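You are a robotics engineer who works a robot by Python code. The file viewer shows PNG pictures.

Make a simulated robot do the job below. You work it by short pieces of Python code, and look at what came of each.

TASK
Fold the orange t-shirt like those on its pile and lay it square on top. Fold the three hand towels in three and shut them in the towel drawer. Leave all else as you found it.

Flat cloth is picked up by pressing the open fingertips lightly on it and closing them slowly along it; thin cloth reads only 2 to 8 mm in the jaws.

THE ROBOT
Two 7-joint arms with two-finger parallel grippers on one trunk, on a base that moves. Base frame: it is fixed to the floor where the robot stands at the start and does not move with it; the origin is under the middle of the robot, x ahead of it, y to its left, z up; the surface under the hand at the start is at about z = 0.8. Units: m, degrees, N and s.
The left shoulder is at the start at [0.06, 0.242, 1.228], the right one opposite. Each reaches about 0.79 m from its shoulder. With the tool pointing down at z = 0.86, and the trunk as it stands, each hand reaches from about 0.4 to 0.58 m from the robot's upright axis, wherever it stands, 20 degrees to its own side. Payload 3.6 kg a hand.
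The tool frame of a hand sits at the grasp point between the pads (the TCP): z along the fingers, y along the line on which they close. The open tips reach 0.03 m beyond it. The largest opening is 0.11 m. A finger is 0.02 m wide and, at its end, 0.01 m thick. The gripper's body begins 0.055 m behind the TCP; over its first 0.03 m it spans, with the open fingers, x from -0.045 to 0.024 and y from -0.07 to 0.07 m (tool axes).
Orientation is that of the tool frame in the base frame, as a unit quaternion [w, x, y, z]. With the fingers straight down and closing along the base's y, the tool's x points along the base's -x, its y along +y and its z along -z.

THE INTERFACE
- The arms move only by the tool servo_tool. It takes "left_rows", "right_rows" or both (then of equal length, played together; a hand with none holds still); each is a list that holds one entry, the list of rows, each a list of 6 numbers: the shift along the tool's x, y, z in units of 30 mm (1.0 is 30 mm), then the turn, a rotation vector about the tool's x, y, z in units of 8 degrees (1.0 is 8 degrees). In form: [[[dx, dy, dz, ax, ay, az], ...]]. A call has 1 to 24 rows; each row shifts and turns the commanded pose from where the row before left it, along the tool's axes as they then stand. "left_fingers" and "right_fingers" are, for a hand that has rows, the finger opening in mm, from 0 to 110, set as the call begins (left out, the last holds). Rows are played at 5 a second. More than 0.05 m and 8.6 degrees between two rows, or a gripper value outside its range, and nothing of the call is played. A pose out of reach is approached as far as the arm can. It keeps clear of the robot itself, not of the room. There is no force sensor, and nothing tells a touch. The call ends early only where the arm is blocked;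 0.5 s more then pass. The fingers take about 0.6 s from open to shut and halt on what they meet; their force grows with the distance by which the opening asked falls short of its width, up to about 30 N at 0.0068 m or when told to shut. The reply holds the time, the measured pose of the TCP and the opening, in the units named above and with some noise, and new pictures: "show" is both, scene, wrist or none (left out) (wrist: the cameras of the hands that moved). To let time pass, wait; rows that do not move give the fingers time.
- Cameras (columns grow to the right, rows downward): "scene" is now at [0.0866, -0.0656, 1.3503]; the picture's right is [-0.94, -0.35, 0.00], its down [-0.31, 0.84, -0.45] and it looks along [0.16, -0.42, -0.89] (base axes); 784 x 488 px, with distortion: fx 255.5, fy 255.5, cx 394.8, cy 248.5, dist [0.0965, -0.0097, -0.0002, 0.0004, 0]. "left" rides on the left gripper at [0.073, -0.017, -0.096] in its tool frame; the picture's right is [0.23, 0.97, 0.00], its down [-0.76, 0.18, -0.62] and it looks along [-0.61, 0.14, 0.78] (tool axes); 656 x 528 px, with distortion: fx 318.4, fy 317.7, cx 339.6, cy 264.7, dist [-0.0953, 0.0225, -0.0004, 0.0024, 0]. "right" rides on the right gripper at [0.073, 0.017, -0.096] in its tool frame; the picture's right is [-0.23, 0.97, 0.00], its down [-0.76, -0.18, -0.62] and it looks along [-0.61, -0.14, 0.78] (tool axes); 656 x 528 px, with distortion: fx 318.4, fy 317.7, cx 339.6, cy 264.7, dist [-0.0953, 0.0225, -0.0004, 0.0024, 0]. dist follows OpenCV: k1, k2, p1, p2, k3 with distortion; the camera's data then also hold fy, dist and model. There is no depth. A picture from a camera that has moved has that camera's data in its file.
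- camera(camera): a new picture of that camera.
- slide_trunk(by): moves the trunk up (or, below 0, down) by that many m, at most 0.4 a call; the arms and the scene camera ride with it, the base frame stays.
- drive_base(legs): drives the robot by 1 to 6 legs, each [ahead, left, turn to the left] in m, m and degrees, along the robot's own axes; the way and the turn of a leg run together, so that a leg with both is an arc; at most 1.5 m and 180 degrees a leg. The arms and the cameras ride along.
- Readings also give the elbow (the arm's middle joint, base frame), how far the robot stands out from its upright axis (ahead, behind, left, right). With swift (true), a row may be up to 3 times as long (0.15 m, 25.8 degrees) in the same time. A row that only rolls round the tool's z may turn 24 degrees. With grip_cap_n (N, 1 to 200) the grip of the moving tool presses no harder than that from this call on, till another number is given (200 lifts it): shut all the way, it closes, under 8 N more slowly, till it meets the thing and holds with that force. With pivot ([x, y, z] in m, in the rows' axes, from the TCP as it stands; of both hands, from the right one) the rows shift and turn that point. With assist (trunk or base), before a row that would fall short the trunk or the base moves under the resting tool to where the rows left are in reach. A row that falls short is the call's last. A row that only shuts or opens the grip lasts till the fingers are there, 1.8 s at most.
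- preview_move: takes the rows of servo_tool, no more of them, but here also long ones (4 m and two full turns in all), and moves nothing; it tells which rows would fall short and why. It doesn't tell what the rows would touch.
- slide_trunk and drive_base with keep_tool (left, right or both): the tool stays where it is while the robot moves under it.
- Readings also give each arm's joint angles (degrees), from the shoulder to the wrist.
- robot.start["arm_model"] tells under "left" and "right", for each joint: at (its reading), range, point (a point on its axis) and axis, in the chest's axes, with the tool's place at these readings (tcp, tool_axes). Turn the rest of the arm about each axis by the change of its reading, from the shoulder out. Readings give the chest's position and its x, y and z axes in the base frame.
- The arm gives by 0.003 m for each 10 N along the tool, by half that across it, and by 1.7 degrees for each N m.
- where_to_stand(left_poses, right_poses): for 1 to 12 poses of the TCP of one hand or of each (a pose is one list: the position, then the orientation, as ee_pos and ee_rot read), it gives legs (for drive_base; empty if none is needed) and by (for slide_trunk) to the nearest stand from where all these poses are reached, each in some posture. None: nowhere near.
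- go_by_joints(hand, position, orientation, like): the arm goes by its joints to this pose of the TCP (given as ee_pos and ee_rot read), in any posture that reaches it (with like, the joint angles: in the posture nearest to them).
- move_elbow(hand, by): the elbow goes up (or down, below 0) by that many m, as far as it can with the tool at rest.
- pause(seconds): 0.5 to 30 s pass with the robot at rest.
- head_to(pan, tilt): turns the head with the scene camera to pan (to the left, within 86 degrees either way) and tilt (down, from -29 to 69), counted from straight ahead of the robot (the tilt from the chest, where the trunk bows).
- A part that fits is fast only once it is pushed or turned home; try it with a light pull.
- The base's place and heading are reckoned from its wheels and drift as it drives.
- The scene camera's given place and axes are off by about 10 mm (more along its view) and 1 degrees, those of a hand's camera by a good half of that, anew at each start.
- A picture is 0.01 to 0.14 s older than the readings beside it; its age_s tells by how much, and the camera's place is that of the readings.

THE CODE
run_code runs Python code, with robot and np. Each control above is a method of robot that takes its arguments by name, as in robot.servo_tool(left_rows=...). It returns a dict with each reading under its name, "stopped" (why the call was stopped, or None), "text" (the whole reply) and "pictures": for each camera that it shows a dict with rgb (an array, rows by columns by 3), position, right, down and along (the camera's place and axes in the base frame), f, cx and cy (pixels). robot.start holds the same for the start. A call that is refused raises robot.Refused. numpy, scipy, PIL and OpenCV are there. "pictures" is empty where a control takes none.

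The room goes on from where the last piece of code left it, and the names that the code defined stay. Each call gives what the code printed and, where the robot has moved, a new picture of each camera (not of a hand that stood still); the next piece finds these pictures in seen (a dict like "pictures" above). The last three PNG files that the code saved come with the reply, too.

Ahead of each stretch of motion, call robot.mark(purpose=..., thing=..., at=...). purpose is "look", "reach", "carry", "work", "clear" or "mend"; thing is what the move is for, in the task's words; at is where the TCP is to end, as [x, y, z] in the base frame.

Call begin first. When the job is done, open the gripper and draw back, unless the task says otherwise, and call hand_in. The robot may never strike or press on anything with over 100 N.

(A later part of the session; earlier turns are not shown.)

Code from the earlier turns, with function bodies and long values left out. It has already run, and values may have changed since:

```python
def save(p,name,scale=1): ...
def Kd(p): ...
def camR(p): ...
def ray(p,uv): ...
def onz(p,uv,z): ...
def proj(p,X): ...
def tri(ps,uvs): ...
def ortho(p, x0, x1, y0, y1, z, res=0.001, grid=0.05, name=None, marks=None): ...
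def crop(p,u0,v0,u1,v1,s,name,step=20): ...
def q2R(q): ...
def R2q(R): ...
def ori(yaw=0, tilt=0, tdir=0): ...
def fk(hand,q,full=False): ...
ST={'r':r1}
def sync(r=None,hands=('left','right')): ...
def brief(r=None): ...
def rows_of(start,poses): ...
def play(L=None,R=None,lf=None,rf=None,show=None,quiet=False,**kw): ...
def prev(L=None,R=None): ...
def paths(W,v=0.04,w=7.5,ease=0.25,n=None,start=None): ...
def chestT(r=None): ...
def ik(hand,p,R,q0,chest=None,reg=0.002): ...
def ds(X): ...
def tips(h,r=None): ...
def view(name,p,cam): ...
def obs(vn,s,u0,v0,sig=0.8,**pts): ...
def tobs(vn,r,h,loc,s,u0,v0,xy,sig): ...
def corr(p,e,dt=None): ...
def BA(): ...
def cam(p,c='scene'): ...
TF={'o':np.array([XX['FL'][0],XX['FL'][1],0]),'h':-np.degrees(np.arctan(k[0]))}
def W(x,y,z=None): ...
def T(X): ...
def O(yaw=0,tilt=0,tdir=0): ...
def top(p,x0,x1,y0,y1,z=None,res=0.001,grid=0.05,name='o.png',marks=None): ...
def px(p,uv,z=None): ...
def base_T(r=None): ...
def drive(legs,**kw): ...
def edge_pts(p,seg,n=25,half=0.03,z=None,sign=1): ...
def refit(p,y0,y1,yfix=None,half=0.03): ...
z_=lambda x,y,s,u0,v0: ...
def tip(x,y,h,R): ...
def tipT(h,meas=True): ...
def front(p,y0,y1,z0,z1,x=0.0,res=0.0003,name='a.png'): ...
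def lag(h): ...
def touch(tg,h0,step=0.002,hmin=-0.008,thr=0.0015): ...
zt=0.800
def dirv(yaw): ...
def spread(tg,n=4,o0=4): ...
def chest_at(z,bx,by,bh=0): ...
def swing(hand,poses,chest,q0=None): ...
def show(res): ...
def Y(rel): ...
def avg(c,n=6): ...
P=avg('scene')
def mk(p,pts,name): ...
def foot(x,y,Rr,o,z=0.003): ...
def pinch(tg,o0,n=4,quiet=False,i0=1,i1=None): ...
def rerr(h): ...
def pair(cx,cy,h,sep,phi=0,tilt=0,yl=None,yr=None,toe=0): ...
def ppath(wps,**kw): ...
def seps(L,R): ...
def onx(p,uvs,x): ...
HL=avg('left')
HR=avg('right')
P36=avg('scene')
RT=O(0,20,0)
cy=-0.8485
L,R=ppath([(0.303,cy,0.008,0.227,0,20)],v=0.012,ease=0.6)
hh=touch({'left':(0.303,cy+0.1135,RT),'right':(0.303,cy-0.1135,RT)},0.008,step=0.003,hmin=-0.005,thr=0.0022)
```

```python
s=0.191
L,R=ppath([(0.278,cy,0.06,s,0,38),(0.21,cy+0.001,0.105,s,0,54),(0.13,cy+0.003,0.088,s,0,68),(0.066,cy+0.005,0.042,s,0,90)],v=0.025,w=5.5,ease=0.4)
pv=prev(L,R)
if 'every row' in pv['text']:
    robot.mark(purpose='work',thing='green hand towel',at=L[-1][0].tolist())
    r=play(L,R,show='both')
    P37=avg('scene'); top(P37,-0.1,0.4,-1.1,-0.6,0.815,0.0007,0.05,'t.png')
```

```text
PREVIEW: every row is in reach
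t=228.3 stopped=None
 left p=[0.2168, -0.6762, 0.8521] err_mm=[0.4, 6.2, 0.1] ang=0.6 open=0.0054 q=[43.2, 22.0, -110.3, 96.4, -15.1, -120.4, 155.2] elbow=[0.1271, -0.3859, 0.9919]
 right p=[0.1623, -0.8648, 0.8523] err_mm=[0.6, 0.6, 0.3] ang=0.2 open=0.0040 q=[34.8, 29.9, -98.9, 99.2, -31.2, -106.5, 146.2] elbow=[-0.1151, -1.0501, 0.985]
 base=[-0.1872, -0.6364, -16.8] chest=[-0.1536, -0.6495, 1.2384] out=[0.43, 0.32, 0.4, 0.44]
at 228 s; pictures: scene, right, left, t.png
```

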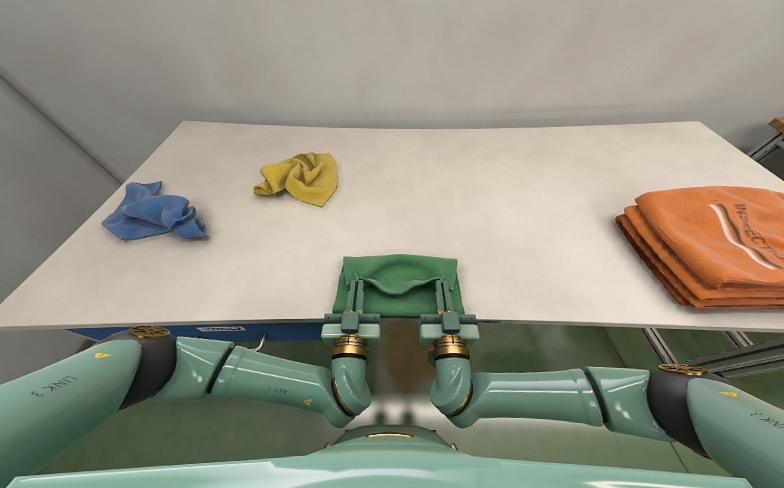

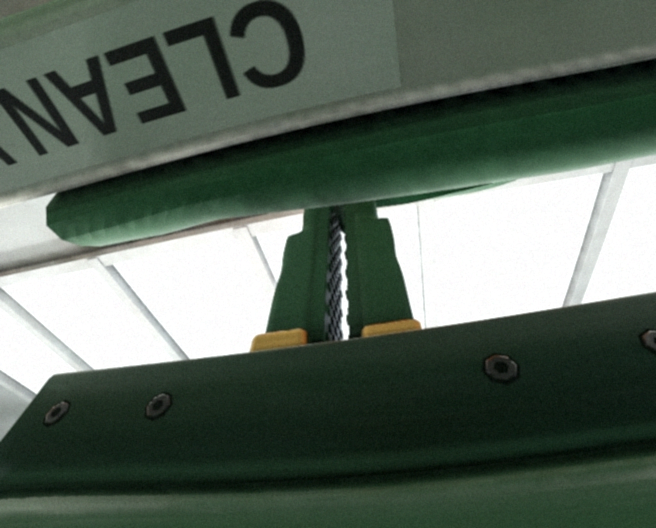

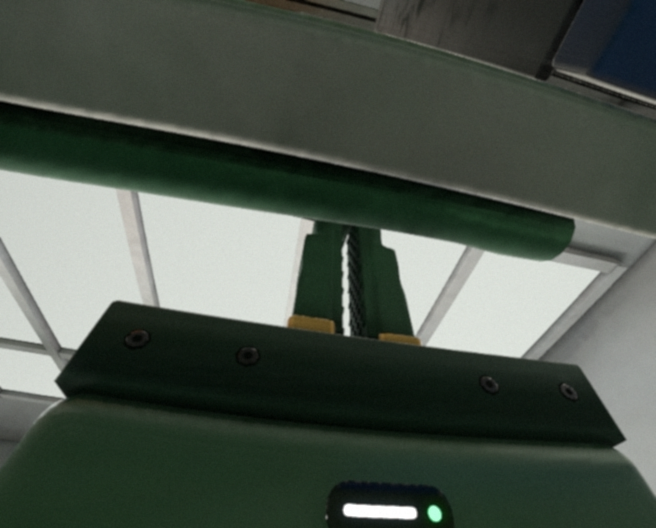

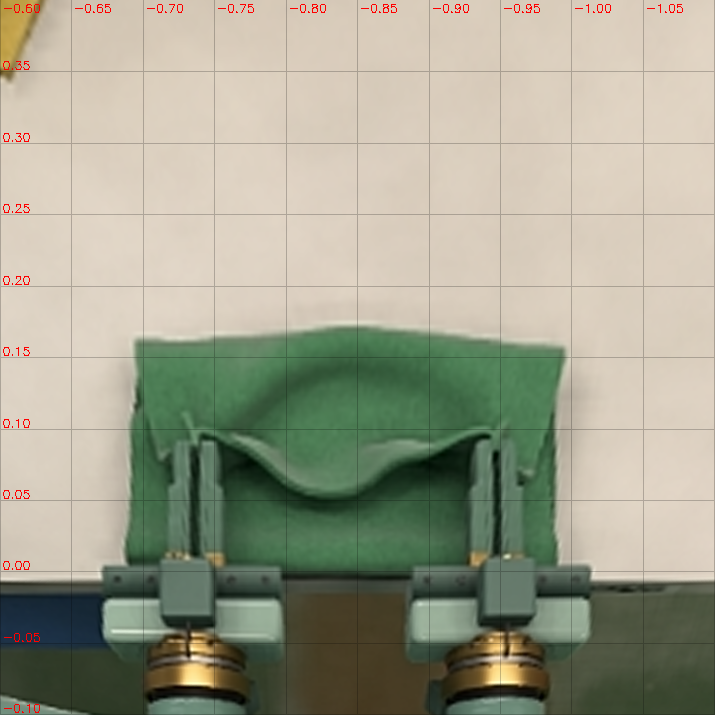

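```python
cy=-0.842
L1,R1=ppath([(0.056,cy,0.027,0.208,0,92)],v=0.012,ease=0.6)
st={'left':L1[-1],'right':R1[-1]}
L2,R2=ppath([(0.052,cy,0.027,0.245,0,92)],v=0.008,ease=0.3,start=st)
st={'left':L2[-1],'right':R2[-1]}
L3,R3=ppath([(0.02,cy,0.03,0.255,0,88),(-0.015,cy,0.05,0.26,0,80)],v=0.015,ease=0.4,start=st)
pv=prev(L1+L2+L3,R1+R2+R3)
if 'every row' in pv['text']:
    r=play(L1,R1,show='scene'); save(r['pictures']['scene']['rgb'],'a.png')
    robot.mark(purpose='clear',thing='green hand towel',at=L3[-1][0].tolist())
    r=play(L2,R2,lf=40,rf=40,show='scene'); top(cam(r['pictures']['scene']),-0.1,0.3,-1.1,-0.6,0.815,0.0007,0.05,'t.png')
```

```text
PREVIEW: every row is in reach
t=229.6 stopped=None
 left p=[0.2095, -0.6641, 0.8357] err_mm=[-0.2, 5.9, -0.2] ang=0.1 open=0.0054 q=[38.9, 22.6, -108.7, 92.4, -21.4, -118.7, 156.7] elbow=[0.11, -0.3781, 0.982]
 right p=[0.15, -0.8683, 0.8361] err_mm=[-0.2, 1.0, 0.2] ang=0.4 open=0.0040 q=[32.5, 29.5, -99.4, 95.3, -34.4, -107.3, 150.2] elbow=[-0.1239, -1.0452, 0.98]
 base=[-0.1872, -0.6364, -16.8] chest=[-0.154, -0.6494, 1.2394] out=[0.42, 0.32, 0.4, 0.44]
t=230.6 stopped=None
 left p=[0.2113, -0.6456, 0.8355] err_mm=[0.1, 5.5, -0.4] ang=0.1 open=0.0404 q=[36.9, 26.2, -106.4, 94.4, -25.7, -115.9, 155.3] elbow=[0.1039, -0.3571, 0.9821]
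 right p=[0.1406, -0.8855, 0.8363] err_mm=[-0.4, 0.4, 0.4] ang=0.5 open=0.0400 q=[32.2, 32.6, -99.6, 97.0, -35.4, -106.9, 151.3] elbow=[-0.1331, -1.0589, 0.9849]
 base=[-0.1872, -0.6364, -16.8] chest=[-0.154, -0.6495, 1.2391] out=[0.42, 0.32, 0.42, 0.45]
at 231 s; pictures: scene, right, left, a.png, t.png
```

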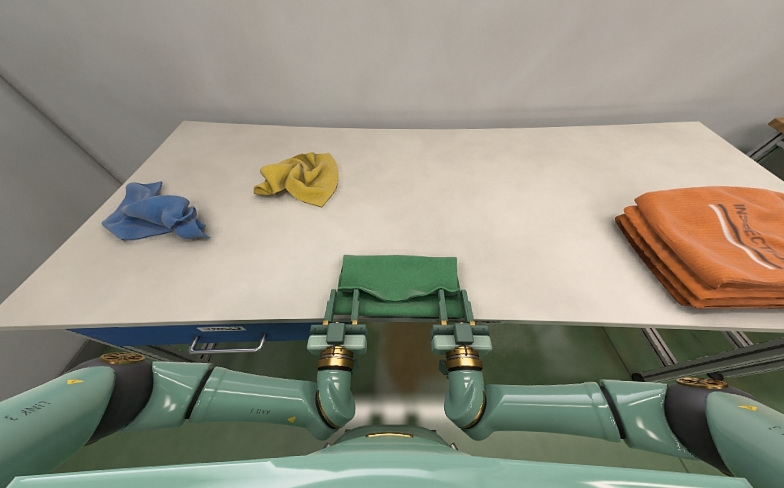

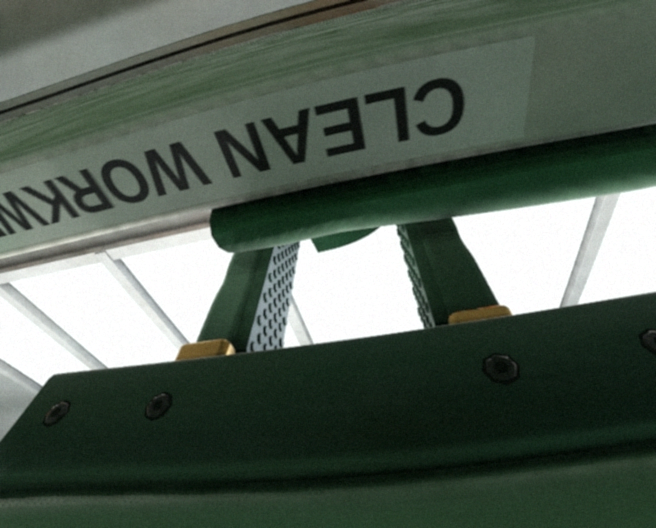

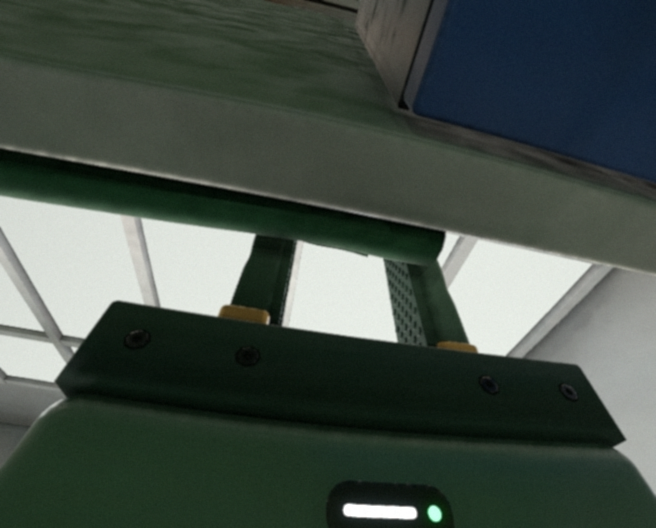

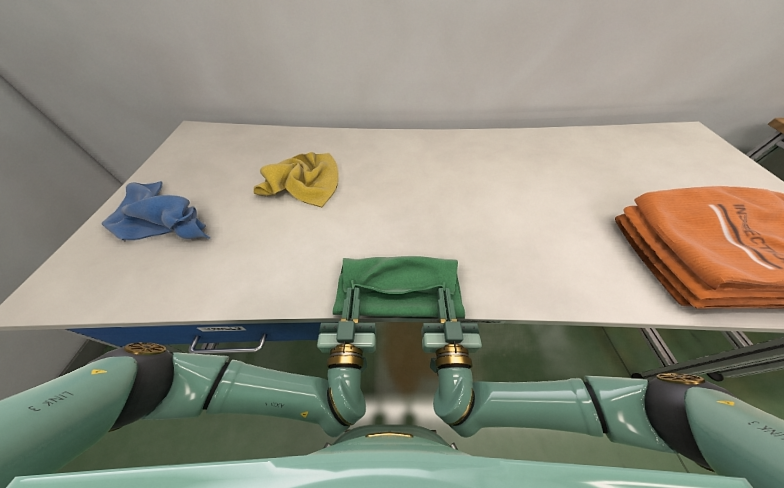

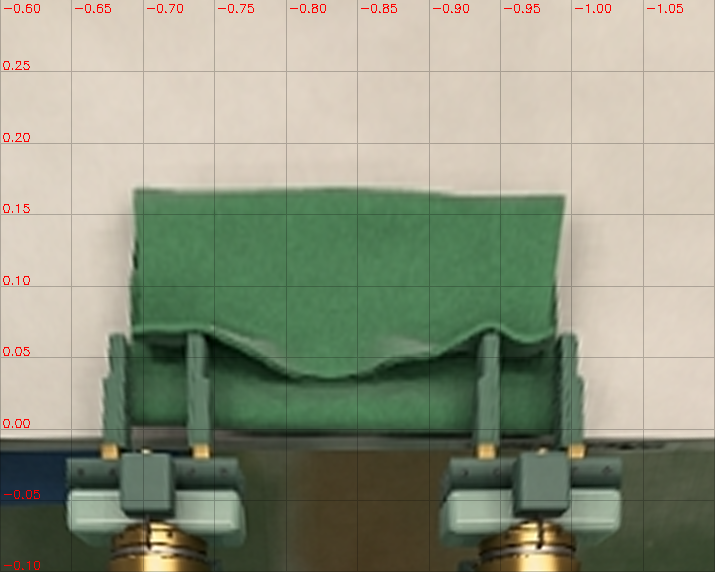

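```python
L3,R3=ppath([(0.02,cy,0.032,0.255,0,84),(-0.012,cy,0.06,0.27,0,68)],v=0.015,ease=0.4)
pv=prev(L3,R3)
if 'every row' in pv['text']:
    r=play(L3,R3,show='both'); P38=avg('scene'); top(P38,-0.1,0.3,-1.1,-0.6,0.815,0.0007,0.05,'t.png')
```

```text
PREVIEW: every row is in reach
t=232.7 stopped=None
 left p=[0.1555, -0.6153, 0.8801] err_mm=[-0.0, 6.1, -0.4] ang=0.1 open=0.0404 q=[34.7, 36.7, -102.0, 126.5, -5.9, -119.1, 137.5] elbow=[0.099, -0.3019, 0.999]
 right p=[0.078, -0.8793, 0.8812] err_mm=[-0.2, 0.8, 0.7] ang=0.3 open=0.0400 q=[31.2, 43.9, -97.9, 129.1, -12.5, -110.1, 133.0] elbow=[-0.1649, -1.1031, 1.014]
 base=[-0.1872, -0.6364, -16.8] chest=[-0.1538, -0.6494, 1.2386] out=[0.36, 0.32, 0.47, 0.5]
at 233 s; pictures: scene, right, left, t.png
```

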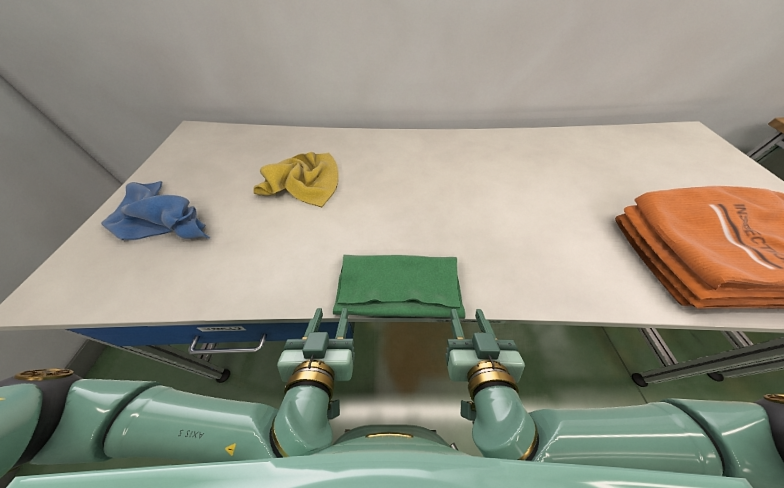

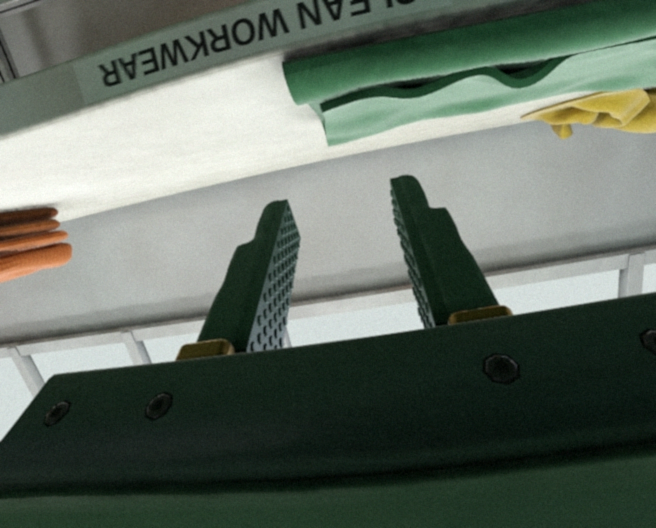

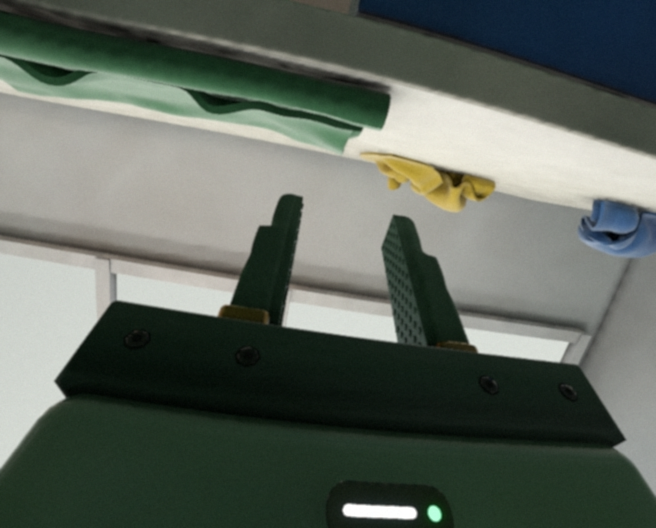

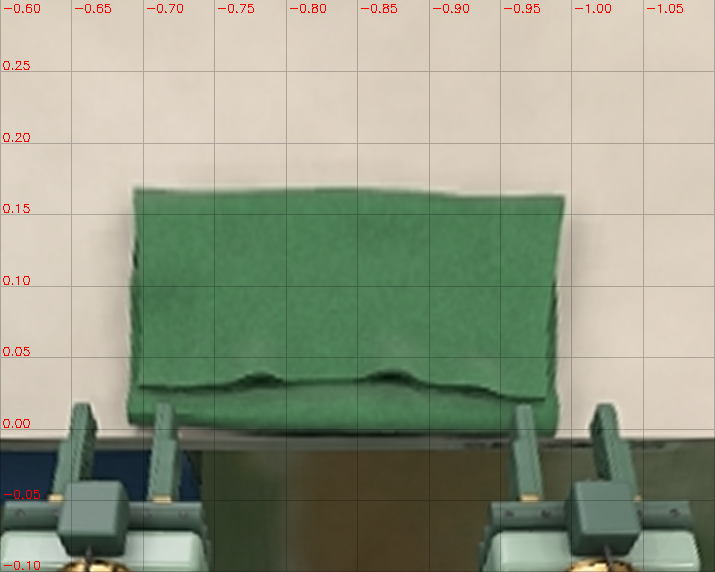

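```python
sync(ST['r'])
crop(P38,245,140,350,215,9,'a.png',10)
crop(P,370,165,475,250,9,'b.png',10)
HLy=avg('left'); crop(HLy,340,130,656,280,3,'c.png',20)
```

```text
at 233 s; pictures: a.png, b.png, c.png
```

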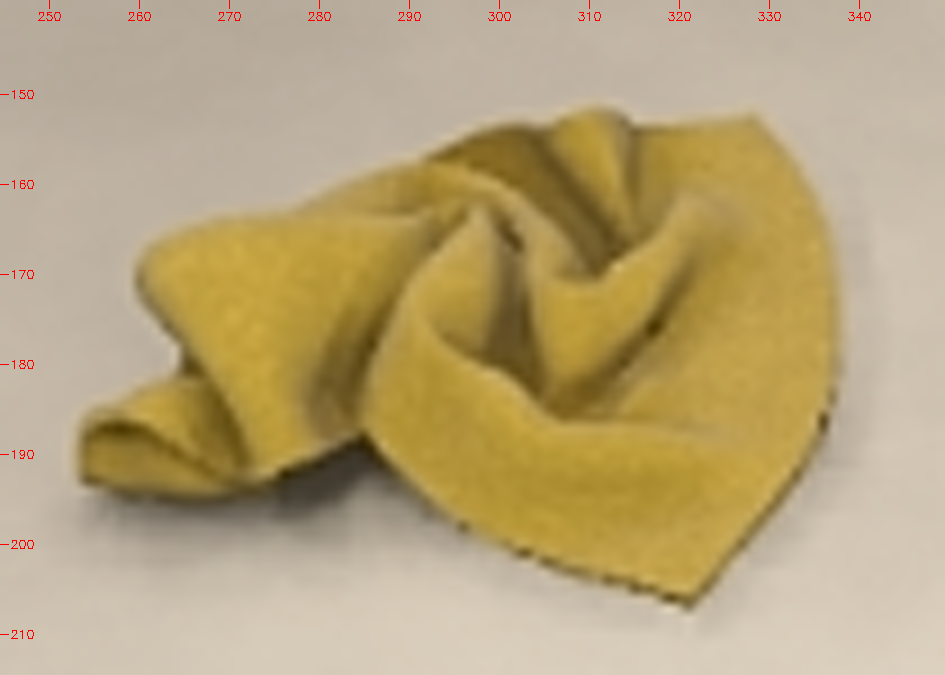

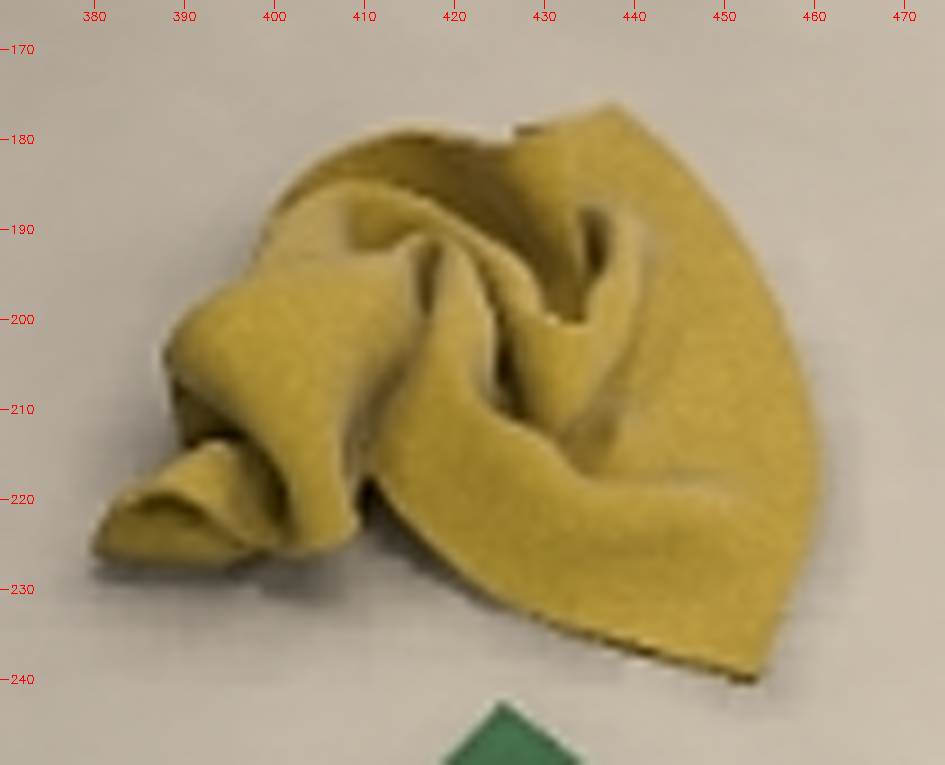

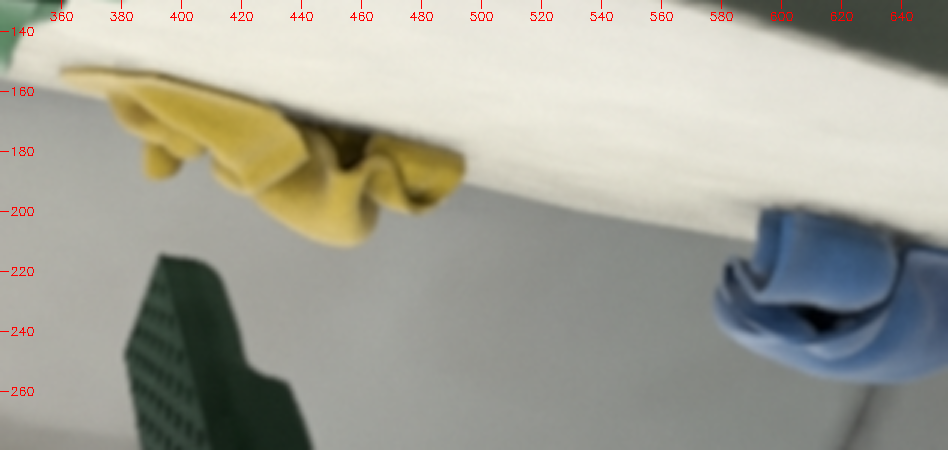

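```python
Pq=dict(P); Pq['position']=np.array(P['position'])+W(0.0077,0.0064)-W(0,0)
for nm,a,b in [('Y1',(453.5,240),(321.5,206.8)),('Y2',(438,176),(328,152)),('bump',(427,179),(310,151.5)),('Y3',(380,225),(253.5,190)),('ridge',(388,204),(260,170)),('blue tip',(353,279.5),(209.5,238))]:
    X,e=tri([Pq,P38],[a,b]); print(nm,T(X).round(3),np.round(e,4))
X,e=tri([Pq,P38,HLy],[(453.5,240),(321.5,206.8),(392,153.5)]); print(T(X).round(3),np.round(e,4))
for z in (0.805,0.82,0.84): 
    q=px(P38,[(328,152)],z)[0]; print(z,q,proj(HLy,W(*q)))
print(px(P38,[(321.5,206.8),(329,197),(336,187),(338,176),(336,164),(328,152)],0.806))
print(px(Pq,[(453.5,240),(457,229),(461,217),(458,202),(451,189),(438,176)],0.806))
crop(Pq,235,200,365,295,7,'a.png',10); crop(P38,95,170,220,250,7,'b.png',10)
```

```text
Y1 [ 0.357 -0.604  0.806] [0.0011 0.0011]
Y2 [ 0.633 -0.585  0.813] [0.0004 0.0004]
bump [ 0.575 -0.54   0.849] [0.0017 0.0017]
Y3 [ 0.401 -0.395  0.824] [0.0028 0.0028]
ridge [ 0.446 -0.417  0.863] [0.0029 0.0029]
blue tip [ 0.225 -0.332  0.809] [0.0004 0.0004]
[ 0.36  -0.602  0.802] [0.0029 0.0002 0.0027]
0.805 [ 0.6453 -0.5818  0.805 ] [[370.5506521 161.1867897]]
0.82 [ 0.6223 -0.5881  0.82  ] [[368.30753351 166.82064359]]
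0.84 [ 0.5917 -0.5966  0.84  ] [[365.08131464 174.80247758]]
[[ 0.3555 -0.6038  0.806 ]
 [ 0.4003 -0.6203  0.806 ]
 [ 0.4491 -0.6363  0.806 ]
 [ 0.5061 -0.6359  0.806 ]
 [ 0.5727 -0.6206  0.806 ]
 [ 0.6437 -0.5822  0.806 ]]
[[ 0.3585 -0.6042  0.806 ]
 [ 0.3999 -0.6199  0.806 ]
 [ 0.4483 -0.6387  0.806 ]
 [ 0.5139 -0.6389  0.806 ]
 [ 0.5759 -0.6243  0.806 ]
 [ 0.6433 -0.5874  0.806 ]]
at 233 s; pictures: a.png, b.png
```

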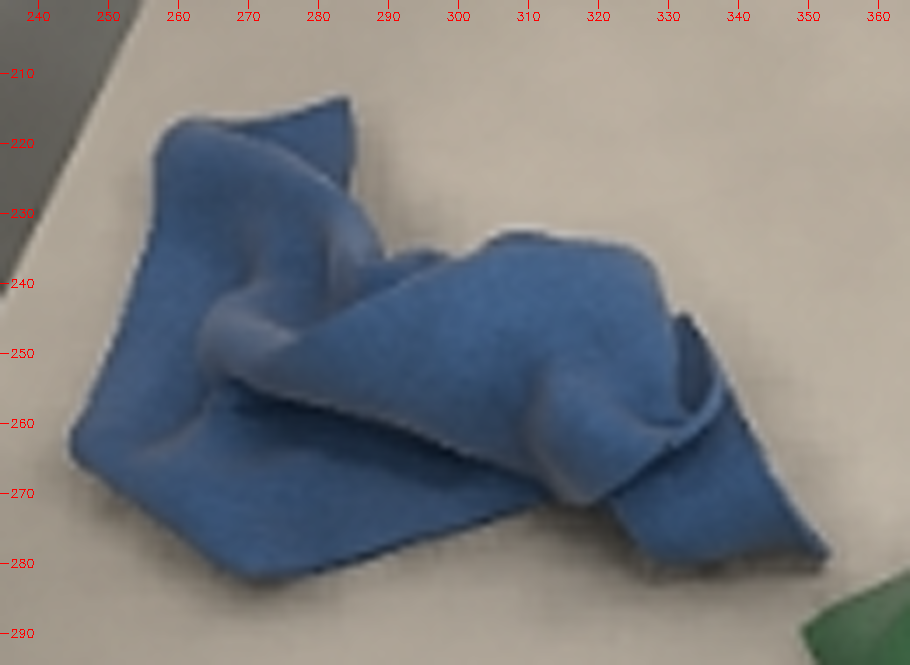

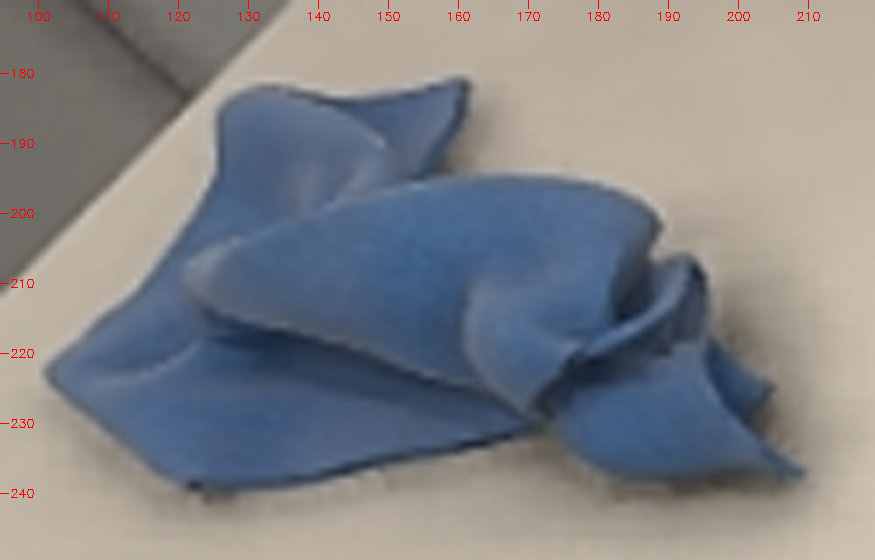

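```python
qL=ST['r']['left_joint angles']; qR=ST['r']['right_joint angles']
y1=np.array([0.357,-0.604]); e1=np.array([0.93,-0.37]); e2=np.array([0.37,0.93])
g=y1+0.035*e1+0.010*e2; print(g)
for bx,by in ((-0.235,-0.59),(-0.225,-0.58)):
    ch=chest_at(1.239,bx,by); print(bx,by)
    for tl in (20,26):
        show(swing('right',[tip(*g,0.05,O(68,tl,68)),tip(*g,0.002,O(68,tl,68)),tip(0.25,-0.66,0.04,O(90,tl,90)),tip(0.15,-0.72,0.06,O(105,10,105))],ch,[70,10,-80,56,92,-94,10]))
    show(swing('left',[tip(0.35,-0.645,0.002,O(-70,20,-70))],ch,[75,10,-95,56,92,-94,10]))
    show(swing('right',[tip(0.16,-0.71,0.1,O(115,10,-65)),tip(0.2,-0.70,0.3,O(150,33,-30)),tip(0.26,-0.70,0.53,O(180,55,0))],ch,[70,30,-80,100,92,-94,-10]))
```

```text
[ 0.39325 -0.60765]
-0.235 -0.59
    [73, 0, -73, 33, 98, -75, -19] err 0.000 0.0 elbow [0.11, -0.8, 1.12]
    [72, -10, -72, 11, 99, -67, -36] err 0.004 0.4 elbow [0.1, -0.75, 1.12]
    [67, 29, -82, 87, 99, -77, -14] err 0.000 0.0 elbow [0.07, -0.96, 1.1]
    [70, 42, -89, 113, 97, -88, -8] err 0.000 0.0 elbow [0.05, -1.02, 1.13]
    [70, 5, -72, 41, 98, -71, -20] err 0.000 0.0 elbow [0.11, -0.83, 1.11]
    [68, -2, -70, 24, 98, -65, -34] err 0.000 0.0 elbow [0.1, -0.79, 1.1]
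    [63, 32, -77, 87, 100, -74, -21] err 0.000 0.0 elbow [0.06, -0.97, 1.09]
    [68, 42, -87, 113, 97, -90, -8] err 0.000 0.0 elbow [0.04, -1.02, 1.12]
    [71, -8, -86, 30, 100, -65, -18] err 0.000 0.0 elbow [0.1, -0.42, 1.11]
    [89, 28, -105, 114, 104, -103, 6] err 0.000 0.0 elbow [0.11, -0.95, 1.19]
    [117, 23, -100, 123, 122, -122, -10] err 0.000 0.0 elbow [0.1, -0.92, 1.34]
    [123, 32, -74, 116, 113, -125, -57] err 0.000 0.0 elbow [0.07, -0.97, 1.37]
-0.225 -0.58
    [72, 5, -74, 43, 97, -76, -14] err 0.000 0.0 elbow [0.12, -0.82, 1.12]
    [69, -1, -73, 28, 96, -70, -26] err 0.000 0.0 elbow [0.11, -0.79, 1.1]
    [65, 32, -80, 90, 98, -78, -13] err 0.000 0.0 elbow [0.08, -0.96, 1.1]
    [68, 45, -87, 115, 97, -90, -8] err 0.000 0.0 elbow [0.05, -1.02, 1.12]
    [69, 10, -72, 49, 96, -71, -16] err 0.000 0.0 elbow [0.11, -0.85, 1.1]
    [66, 4, -71, 37, 96, -65, -27] err 0.000 0.0 elbow [0.11, -0.82, 1.09]
    [62, 34, -76, 90, 99, -74, -20] err 0.000 0.0 elbow [0.06, -0.97, 1.09]
    [66, 44, -86, 115, 97, -91, -8] err 0.000 0.0 elbow [0.04, -1.02, 1.12]
    [70, -7, -86, 34, 98, -65, -13] err 0.000 0.0 elbow [0.11, -0.41, 1.11]
    [88, 30, -105, 117, 103, -103, 7] err 0.000 0.0 elbow [0.11, -0.95, 1.19]
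    [118, 24, -100, 126, 123, -122, -9] err 0.000 0.0 elbow [0.11, -0.92, 1.34]
    [123, 34, -73, 118, 115, -127, -56] err 0.000 0.0 elbow [0.07, -0.97, 1.37]
at 233 s; pictures: none, as the robot has not moved
```

```python
bx,by,bh=base_T()
L,R=paths({'left':[tip(0.03,-0.66,0.13,O(-10,40,-10)),tip(bx+0.44,by+0.26,0.18,O(-45,10,-45))],'right':[tip(0.05,-0.95,0.125,O(15,42,10)),tip(bx+0.55,by-0.06,0.13,O(62,24,64))]},v=0.04,w=8)
pv=prev(L,R); print(len(L))
if 'every row' in pv['text']:
    robot.mark(purpose='reach',thing='yellow hand towel',at=W(0.39,-0.61,zt+0.035).tolist())
    r=play(L,R,lf=42,rf=42)
    r=drive([[(-0.229-bx)/1.01,(-0.585-by)/1.01,-bh]])
    P39=avg('scene'); refit(P39,-0.05,-0.66); top(P39,-0.1,0.8,-1.05,0.1,0.806,0.0012,0.05,'t.png')
```

```text
PREVIEW: every row is in reach
13
t=235.7 stopped=None
 left p=[0.3063, -0.5083, 1.0109] err_mm=[-0.0, 0.4, -0.4] ang=0.4 open=0.0424 q=[81.1, 63.1, -79.5, 117.4, 110.7, -96.5, 38.5] elbow=[0.167, -0.2171, 1.1991]
 right p=[0.3148, -0.8617, 0.9607] err_mm=[0.5, -1.4, -0.8] ang=0.4 open=0.0421 q=[74.7, 27.6, -77.0, 85.8, 97.6, -79.8, 15.8] elbow=[0.021, -1.0788, 1.1381]
 base=[-0.1872, -0.6364, -16.8] chest=[-0.1536, -0.6495, 1.2391] out=[0.6, 0.32, 0.57, 0.43]
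t=238.3 stopped=None
 left p=[0.4981, -0.3234, 1.0111] err_mm=[0.0, 0.0, 0.0] ang=0.0 open=0.0424 q=[81.2, 63.0, -79.5, 117.4, 110.6, -96.6, 38.6] elbow=[0.3579, -0.033, 1.2]
 right p=[0.5061, -0.6773, 0.9611] err_mm=[0.0, 0.0, 0.0] ang=0.0 open=0.0421 q=[74.7, 27.6, -77.0, 85.9, 97.4, -79.7, 16.0] elbow=[0.2122, -0.895, 1.1381]
 base=[-0.0008, -0.4548, -16.8] chest=[0.0378, -0.4645, 1.239] out=[0.6, 0.32, 0.58, 0.43]
base in table frame [-0.2373 -0.5921 -0.1614]
edge n 40 x at mid -0.0063 angle -0.09 rms 0.0004
base in table frame [-0.2314 -0.5917 -0.2563]
at 238 s; pictures: scene, right, left, t.png
```

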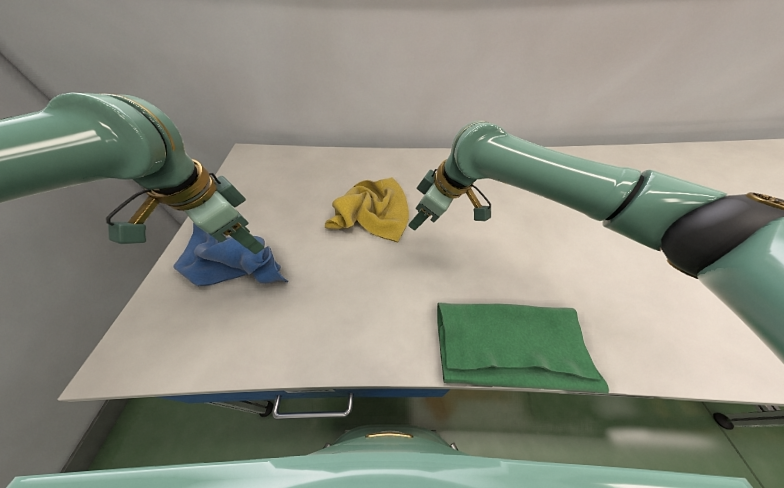

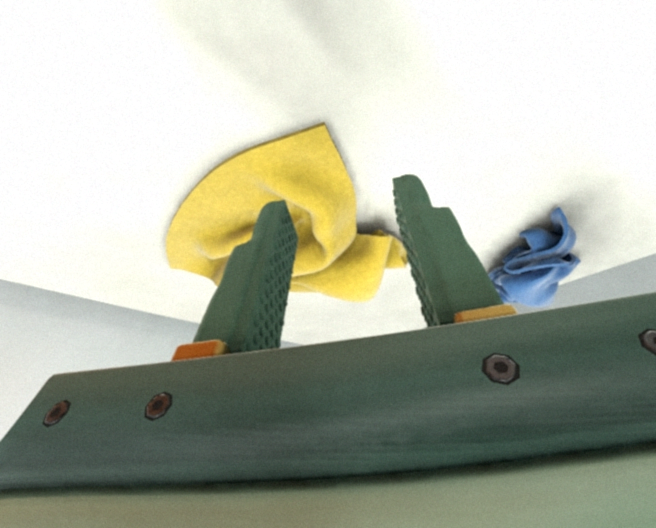

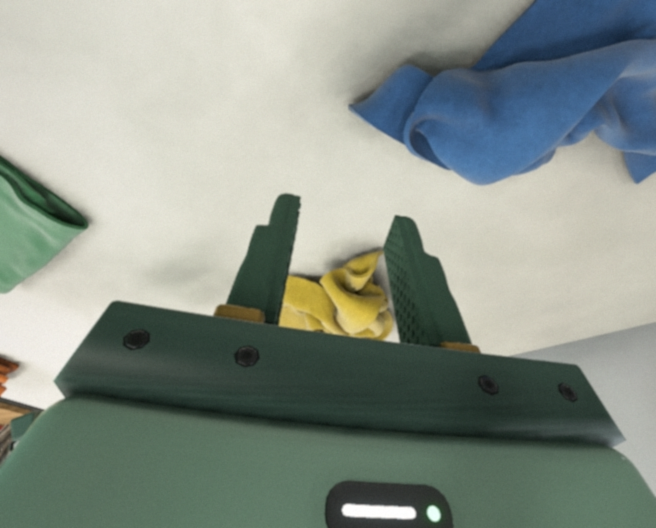

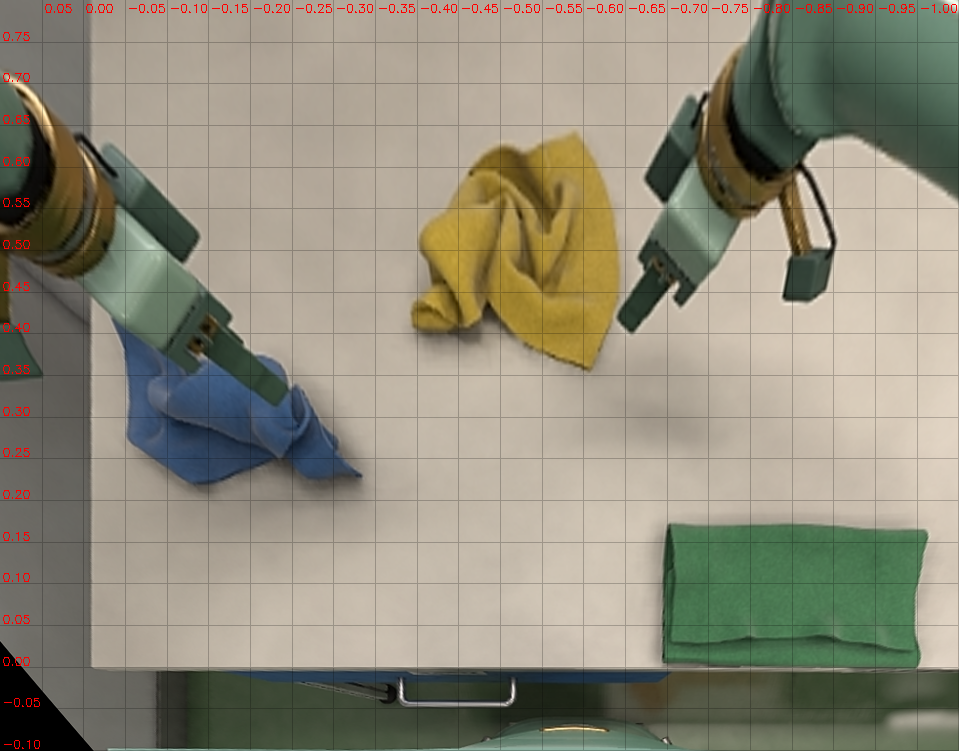

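```python
print(px(P39,[[58,399.5],[235,143.5]],0.8))
dy=px(P39,[[58,399.5]],0.8)[0,1]; TF['o']=W(0,dy,0); print(np.round(base_T(),4))
HR=avg('right'); HLb=avg('left')
crop(HR,150,100,420,310,3,'a.png'); crop(P39,315,168,425,250,8,'b.png',10)
X,e=tri([P39,HR],[(398.5,241.5),(325,123.5)]); print(T(X),e)
print(px(HR,[(325,123.5),(290,134),(250,148),(340,153),(352,185),(169,266)],0.805))
```

```text
[[ 4.000e-04 -5.300e-03  8.000e-01]
 [ 8.214e-01 -4.500e-03  8.000e-01]]
[-0.2314 -0.5864 -0.2563]
[ 0.35554897 -0.60511779  0.80939447] [np.float64(0.0011453734592939352), np.float64(0.001145373459293893)]
[[ 0.3586 -0.6016  0.805 ]
 [ 0.3847 -0.6134  0.805 ]
 [ 0.4174 -0.6268  0.805 ]
 [ 0.3689 -0.5707  0.805 ]
 [ 0.3856 -0.5319  0.805 ]
 [ 0.6425 -0.5855  0.805 ]]
at 238 s; pictures: a.png, b.png
```

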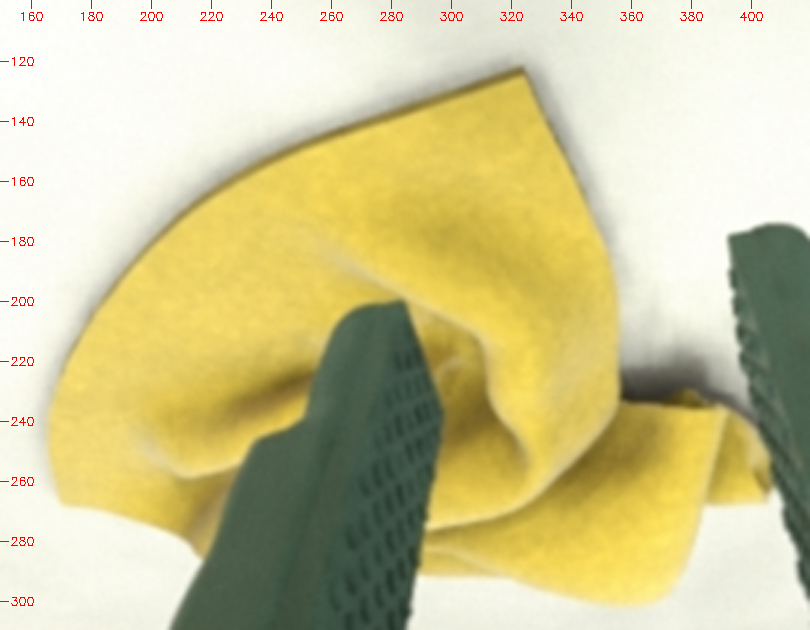

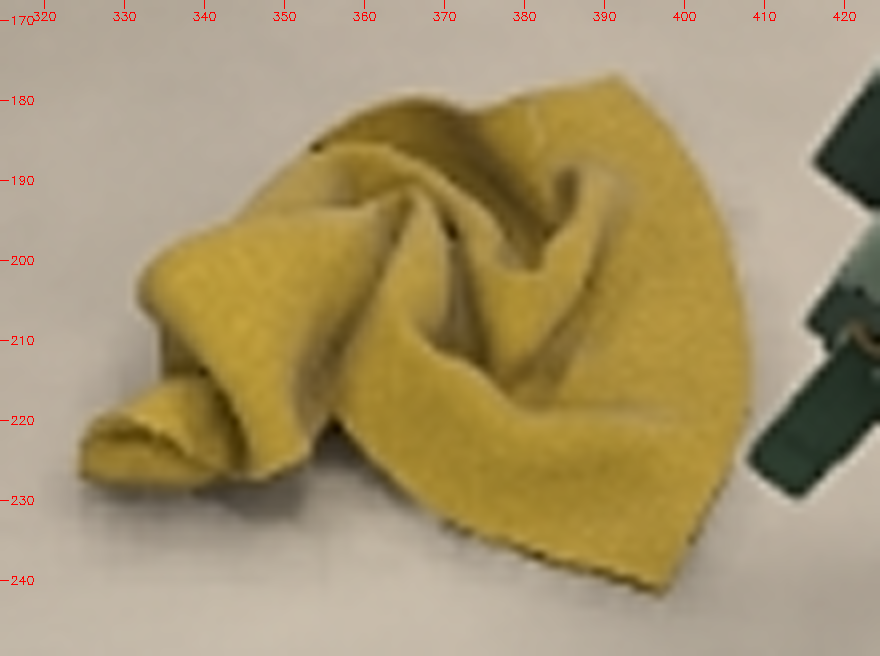

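```python
gr=(0.396,-0.599); RR=O(67,25,67)
_,R=paths({'right':[tip(0.385,-0.61,0.05,RR),tip(*gr,0.022,RR),tip(*gr,0.007,RR)]},v=0.022,ease=0.6)
pv=prev(None,R+[tip(*gr,0.0,RR)])
if 'every row' in pv['text']:
    robot.mark(purpose='reach',thing='yellow hand towel',at=R[-1][0].tolist())
    r=play(None,R); print(lag('right'))
    hh=touch({'right':(*gr,RR)},0.007,step=0.0025,hmin=-0.005,thr=0.0024); print(hh,rerr('right'))
```

```text
PREVIEW: every row is in reach
t=240.8 stopped=None
 left p=[0.4976, -0.3239, 1.0114] err_mm=[-0.5, -0.5, 0.3] ang=0.1 open=0.0424 q=[81.2, 63.0, -79.5, 117.4, 110.6, -96.6, 38.7] elbow=[0.3579, -0.033, 1.2]
 right p=[0.5886, -0.6553, 0.8383] err_mm=[-0.4, 0.0, -0.1] ang=0.3 open=0.0421 q=[68.4, -1.6, -70.4, 27.6, 96.2, -65.8, -28.7] elbow=[0.2641, -0.7491, 1.1019]
 base=[-0.0011, -0.455, -16.8] chest=[0.0371, -0.465, 1.2392] out=[0.67, 0.32, 0.58, 0.3]
-0.00011541622850641531
right cmd h 0.0045 meas [ 0.396  -0.5997  0.0057] lag 0.0012 t 241.4
right cmd h 0.0020 meas [ 0.3958 -0.5996  0.005 ] lag 0.0030 t 241.9
{'right': 0.0020000000000000005} [ 0.04 -0.01 -0.  ]
at 242 s; pictures: scene, right
```

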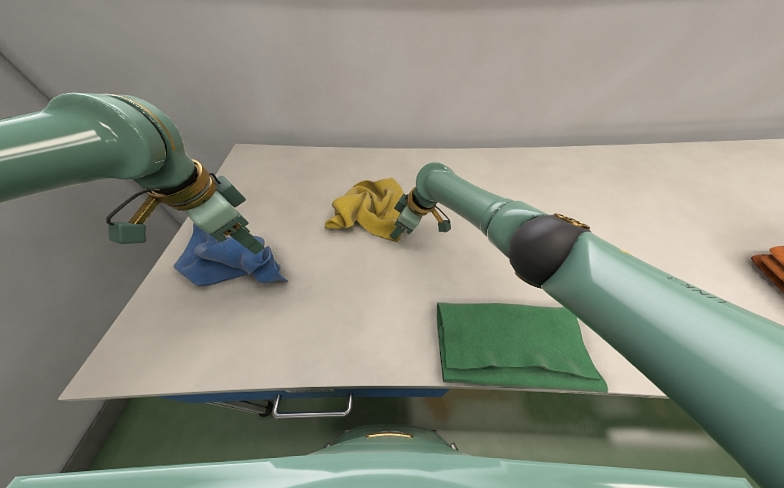

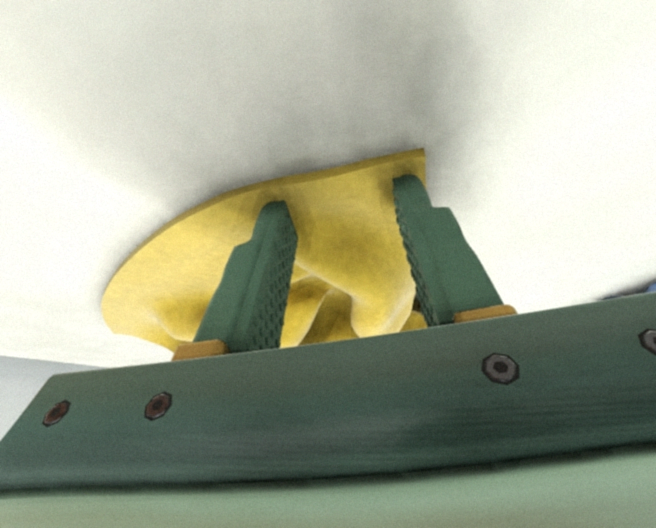

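```python
r=pinch({'right':(*gr,0.002,RR,0,0)},42,n=4)
if r['right_opening']>0.002:
    _,R=paths({'right':[tip(0.37,-0.608,0.03,O(72,23,72)),tip(0.26,-0.66,0.055,O(90,18,90)),tip(0.15,-0.71,0.08,O(105,12,105))]},v=0.025,ease=0.5)
    pv=prev(None,R)
    if 'every row' in pv['text']:
        robot.mark(purpose='carry',thing='yellow hand towel',at=R[-1][0].tolist())
        r=play(None,R,show='both'); P40=avg('scene'); top(P40,-0.05,0.7,-0.9,-0.2,0.806,0.0009,0.05,'t.png')
```

```text
t 242.5 {'right': (0.0304, 0.0031)}
t 243.1 {'right': (0.0207, 0.0031)}
t 244.1 {'right': (0.0083, 0.0032)}
t 249.3 {'right': (0.0083, 0.0032)}
PREVIEW: every row is in reach
t=253.0 stopped=None
 left p=[0.4973, -0.3244, 1.0118] err_mm=[-0.8, -1.0, 0.7] ang=0.1 open=0.0424 q=[81.1, 63.0, -79.5, 117.3, 110.5, -96.5, 38.6] elbow=[0.3579, -0.033, 1.2]
 right p=[0.3283, -0.6896, 0.9112] err_mm=[-1.2, -1.5, -0.2] ang=0.3 open=0.0039 q=[67.8, 43.0, -83.5, 115.4, 100.2, -92.0, -6.8] elbow=[0.1411, -0.949, 1.124]
 base=[-0.0011, -0.455, -16.8] chest=[0.0366, -0.4652, 1.2398] out=[0.49, 0.32, 0.57, 0.5]
at 253 s; pictures: scene, right, t.png
```

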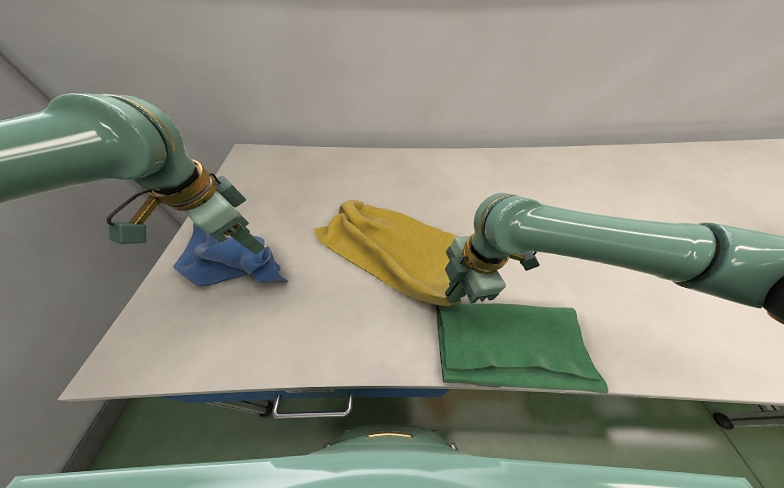

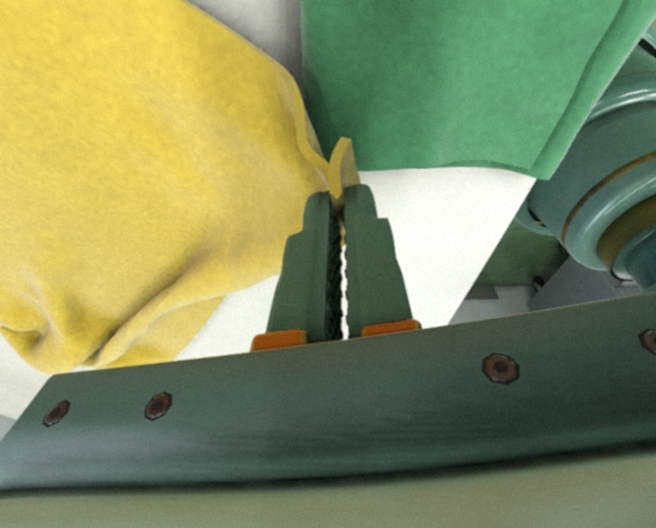

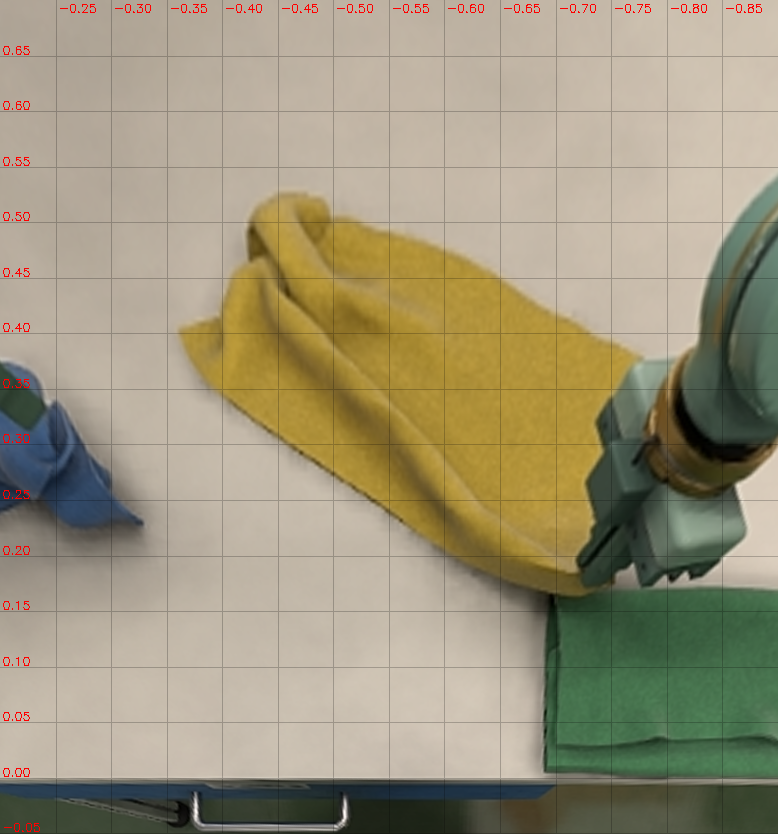

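```python
HR=avg('right'); HL=avg('left')
for z in (0.805,0.82,0.84): print(z,px(HR,[(188,0),(240,35),(295,75)],z).tolist())
save(HL['rgb'],'a.png'); crop(P40,420,185,560,320,6,'b.png',10)
print(px(P40,[(400,213),(430,226),(459,237)],0.805))
```

```text
0.805 [[0.219, -0.7685, 0.805], [0.1979, -0.7549, 0.805], [0.1724, -0.7372, 0.805]]
0.82 [[0.214, -0.7708, 0.82], [0.1947, -0.7584, 0.82], [0.1714, -0.7422, 0.82]]
0.84 [[0.2074, -0.7739, 0.84], [0.1904, -0.763, 0.84], [0.17, -0.7488, 0.84]]
[[ 0.4701 -0.6124  0.805 ]
 [ 0.417  -0.701   0.805 ]
 [ 0.3752 -0.7806  0.805 ]]
at 253 s; pictures: a.png, b.png
```

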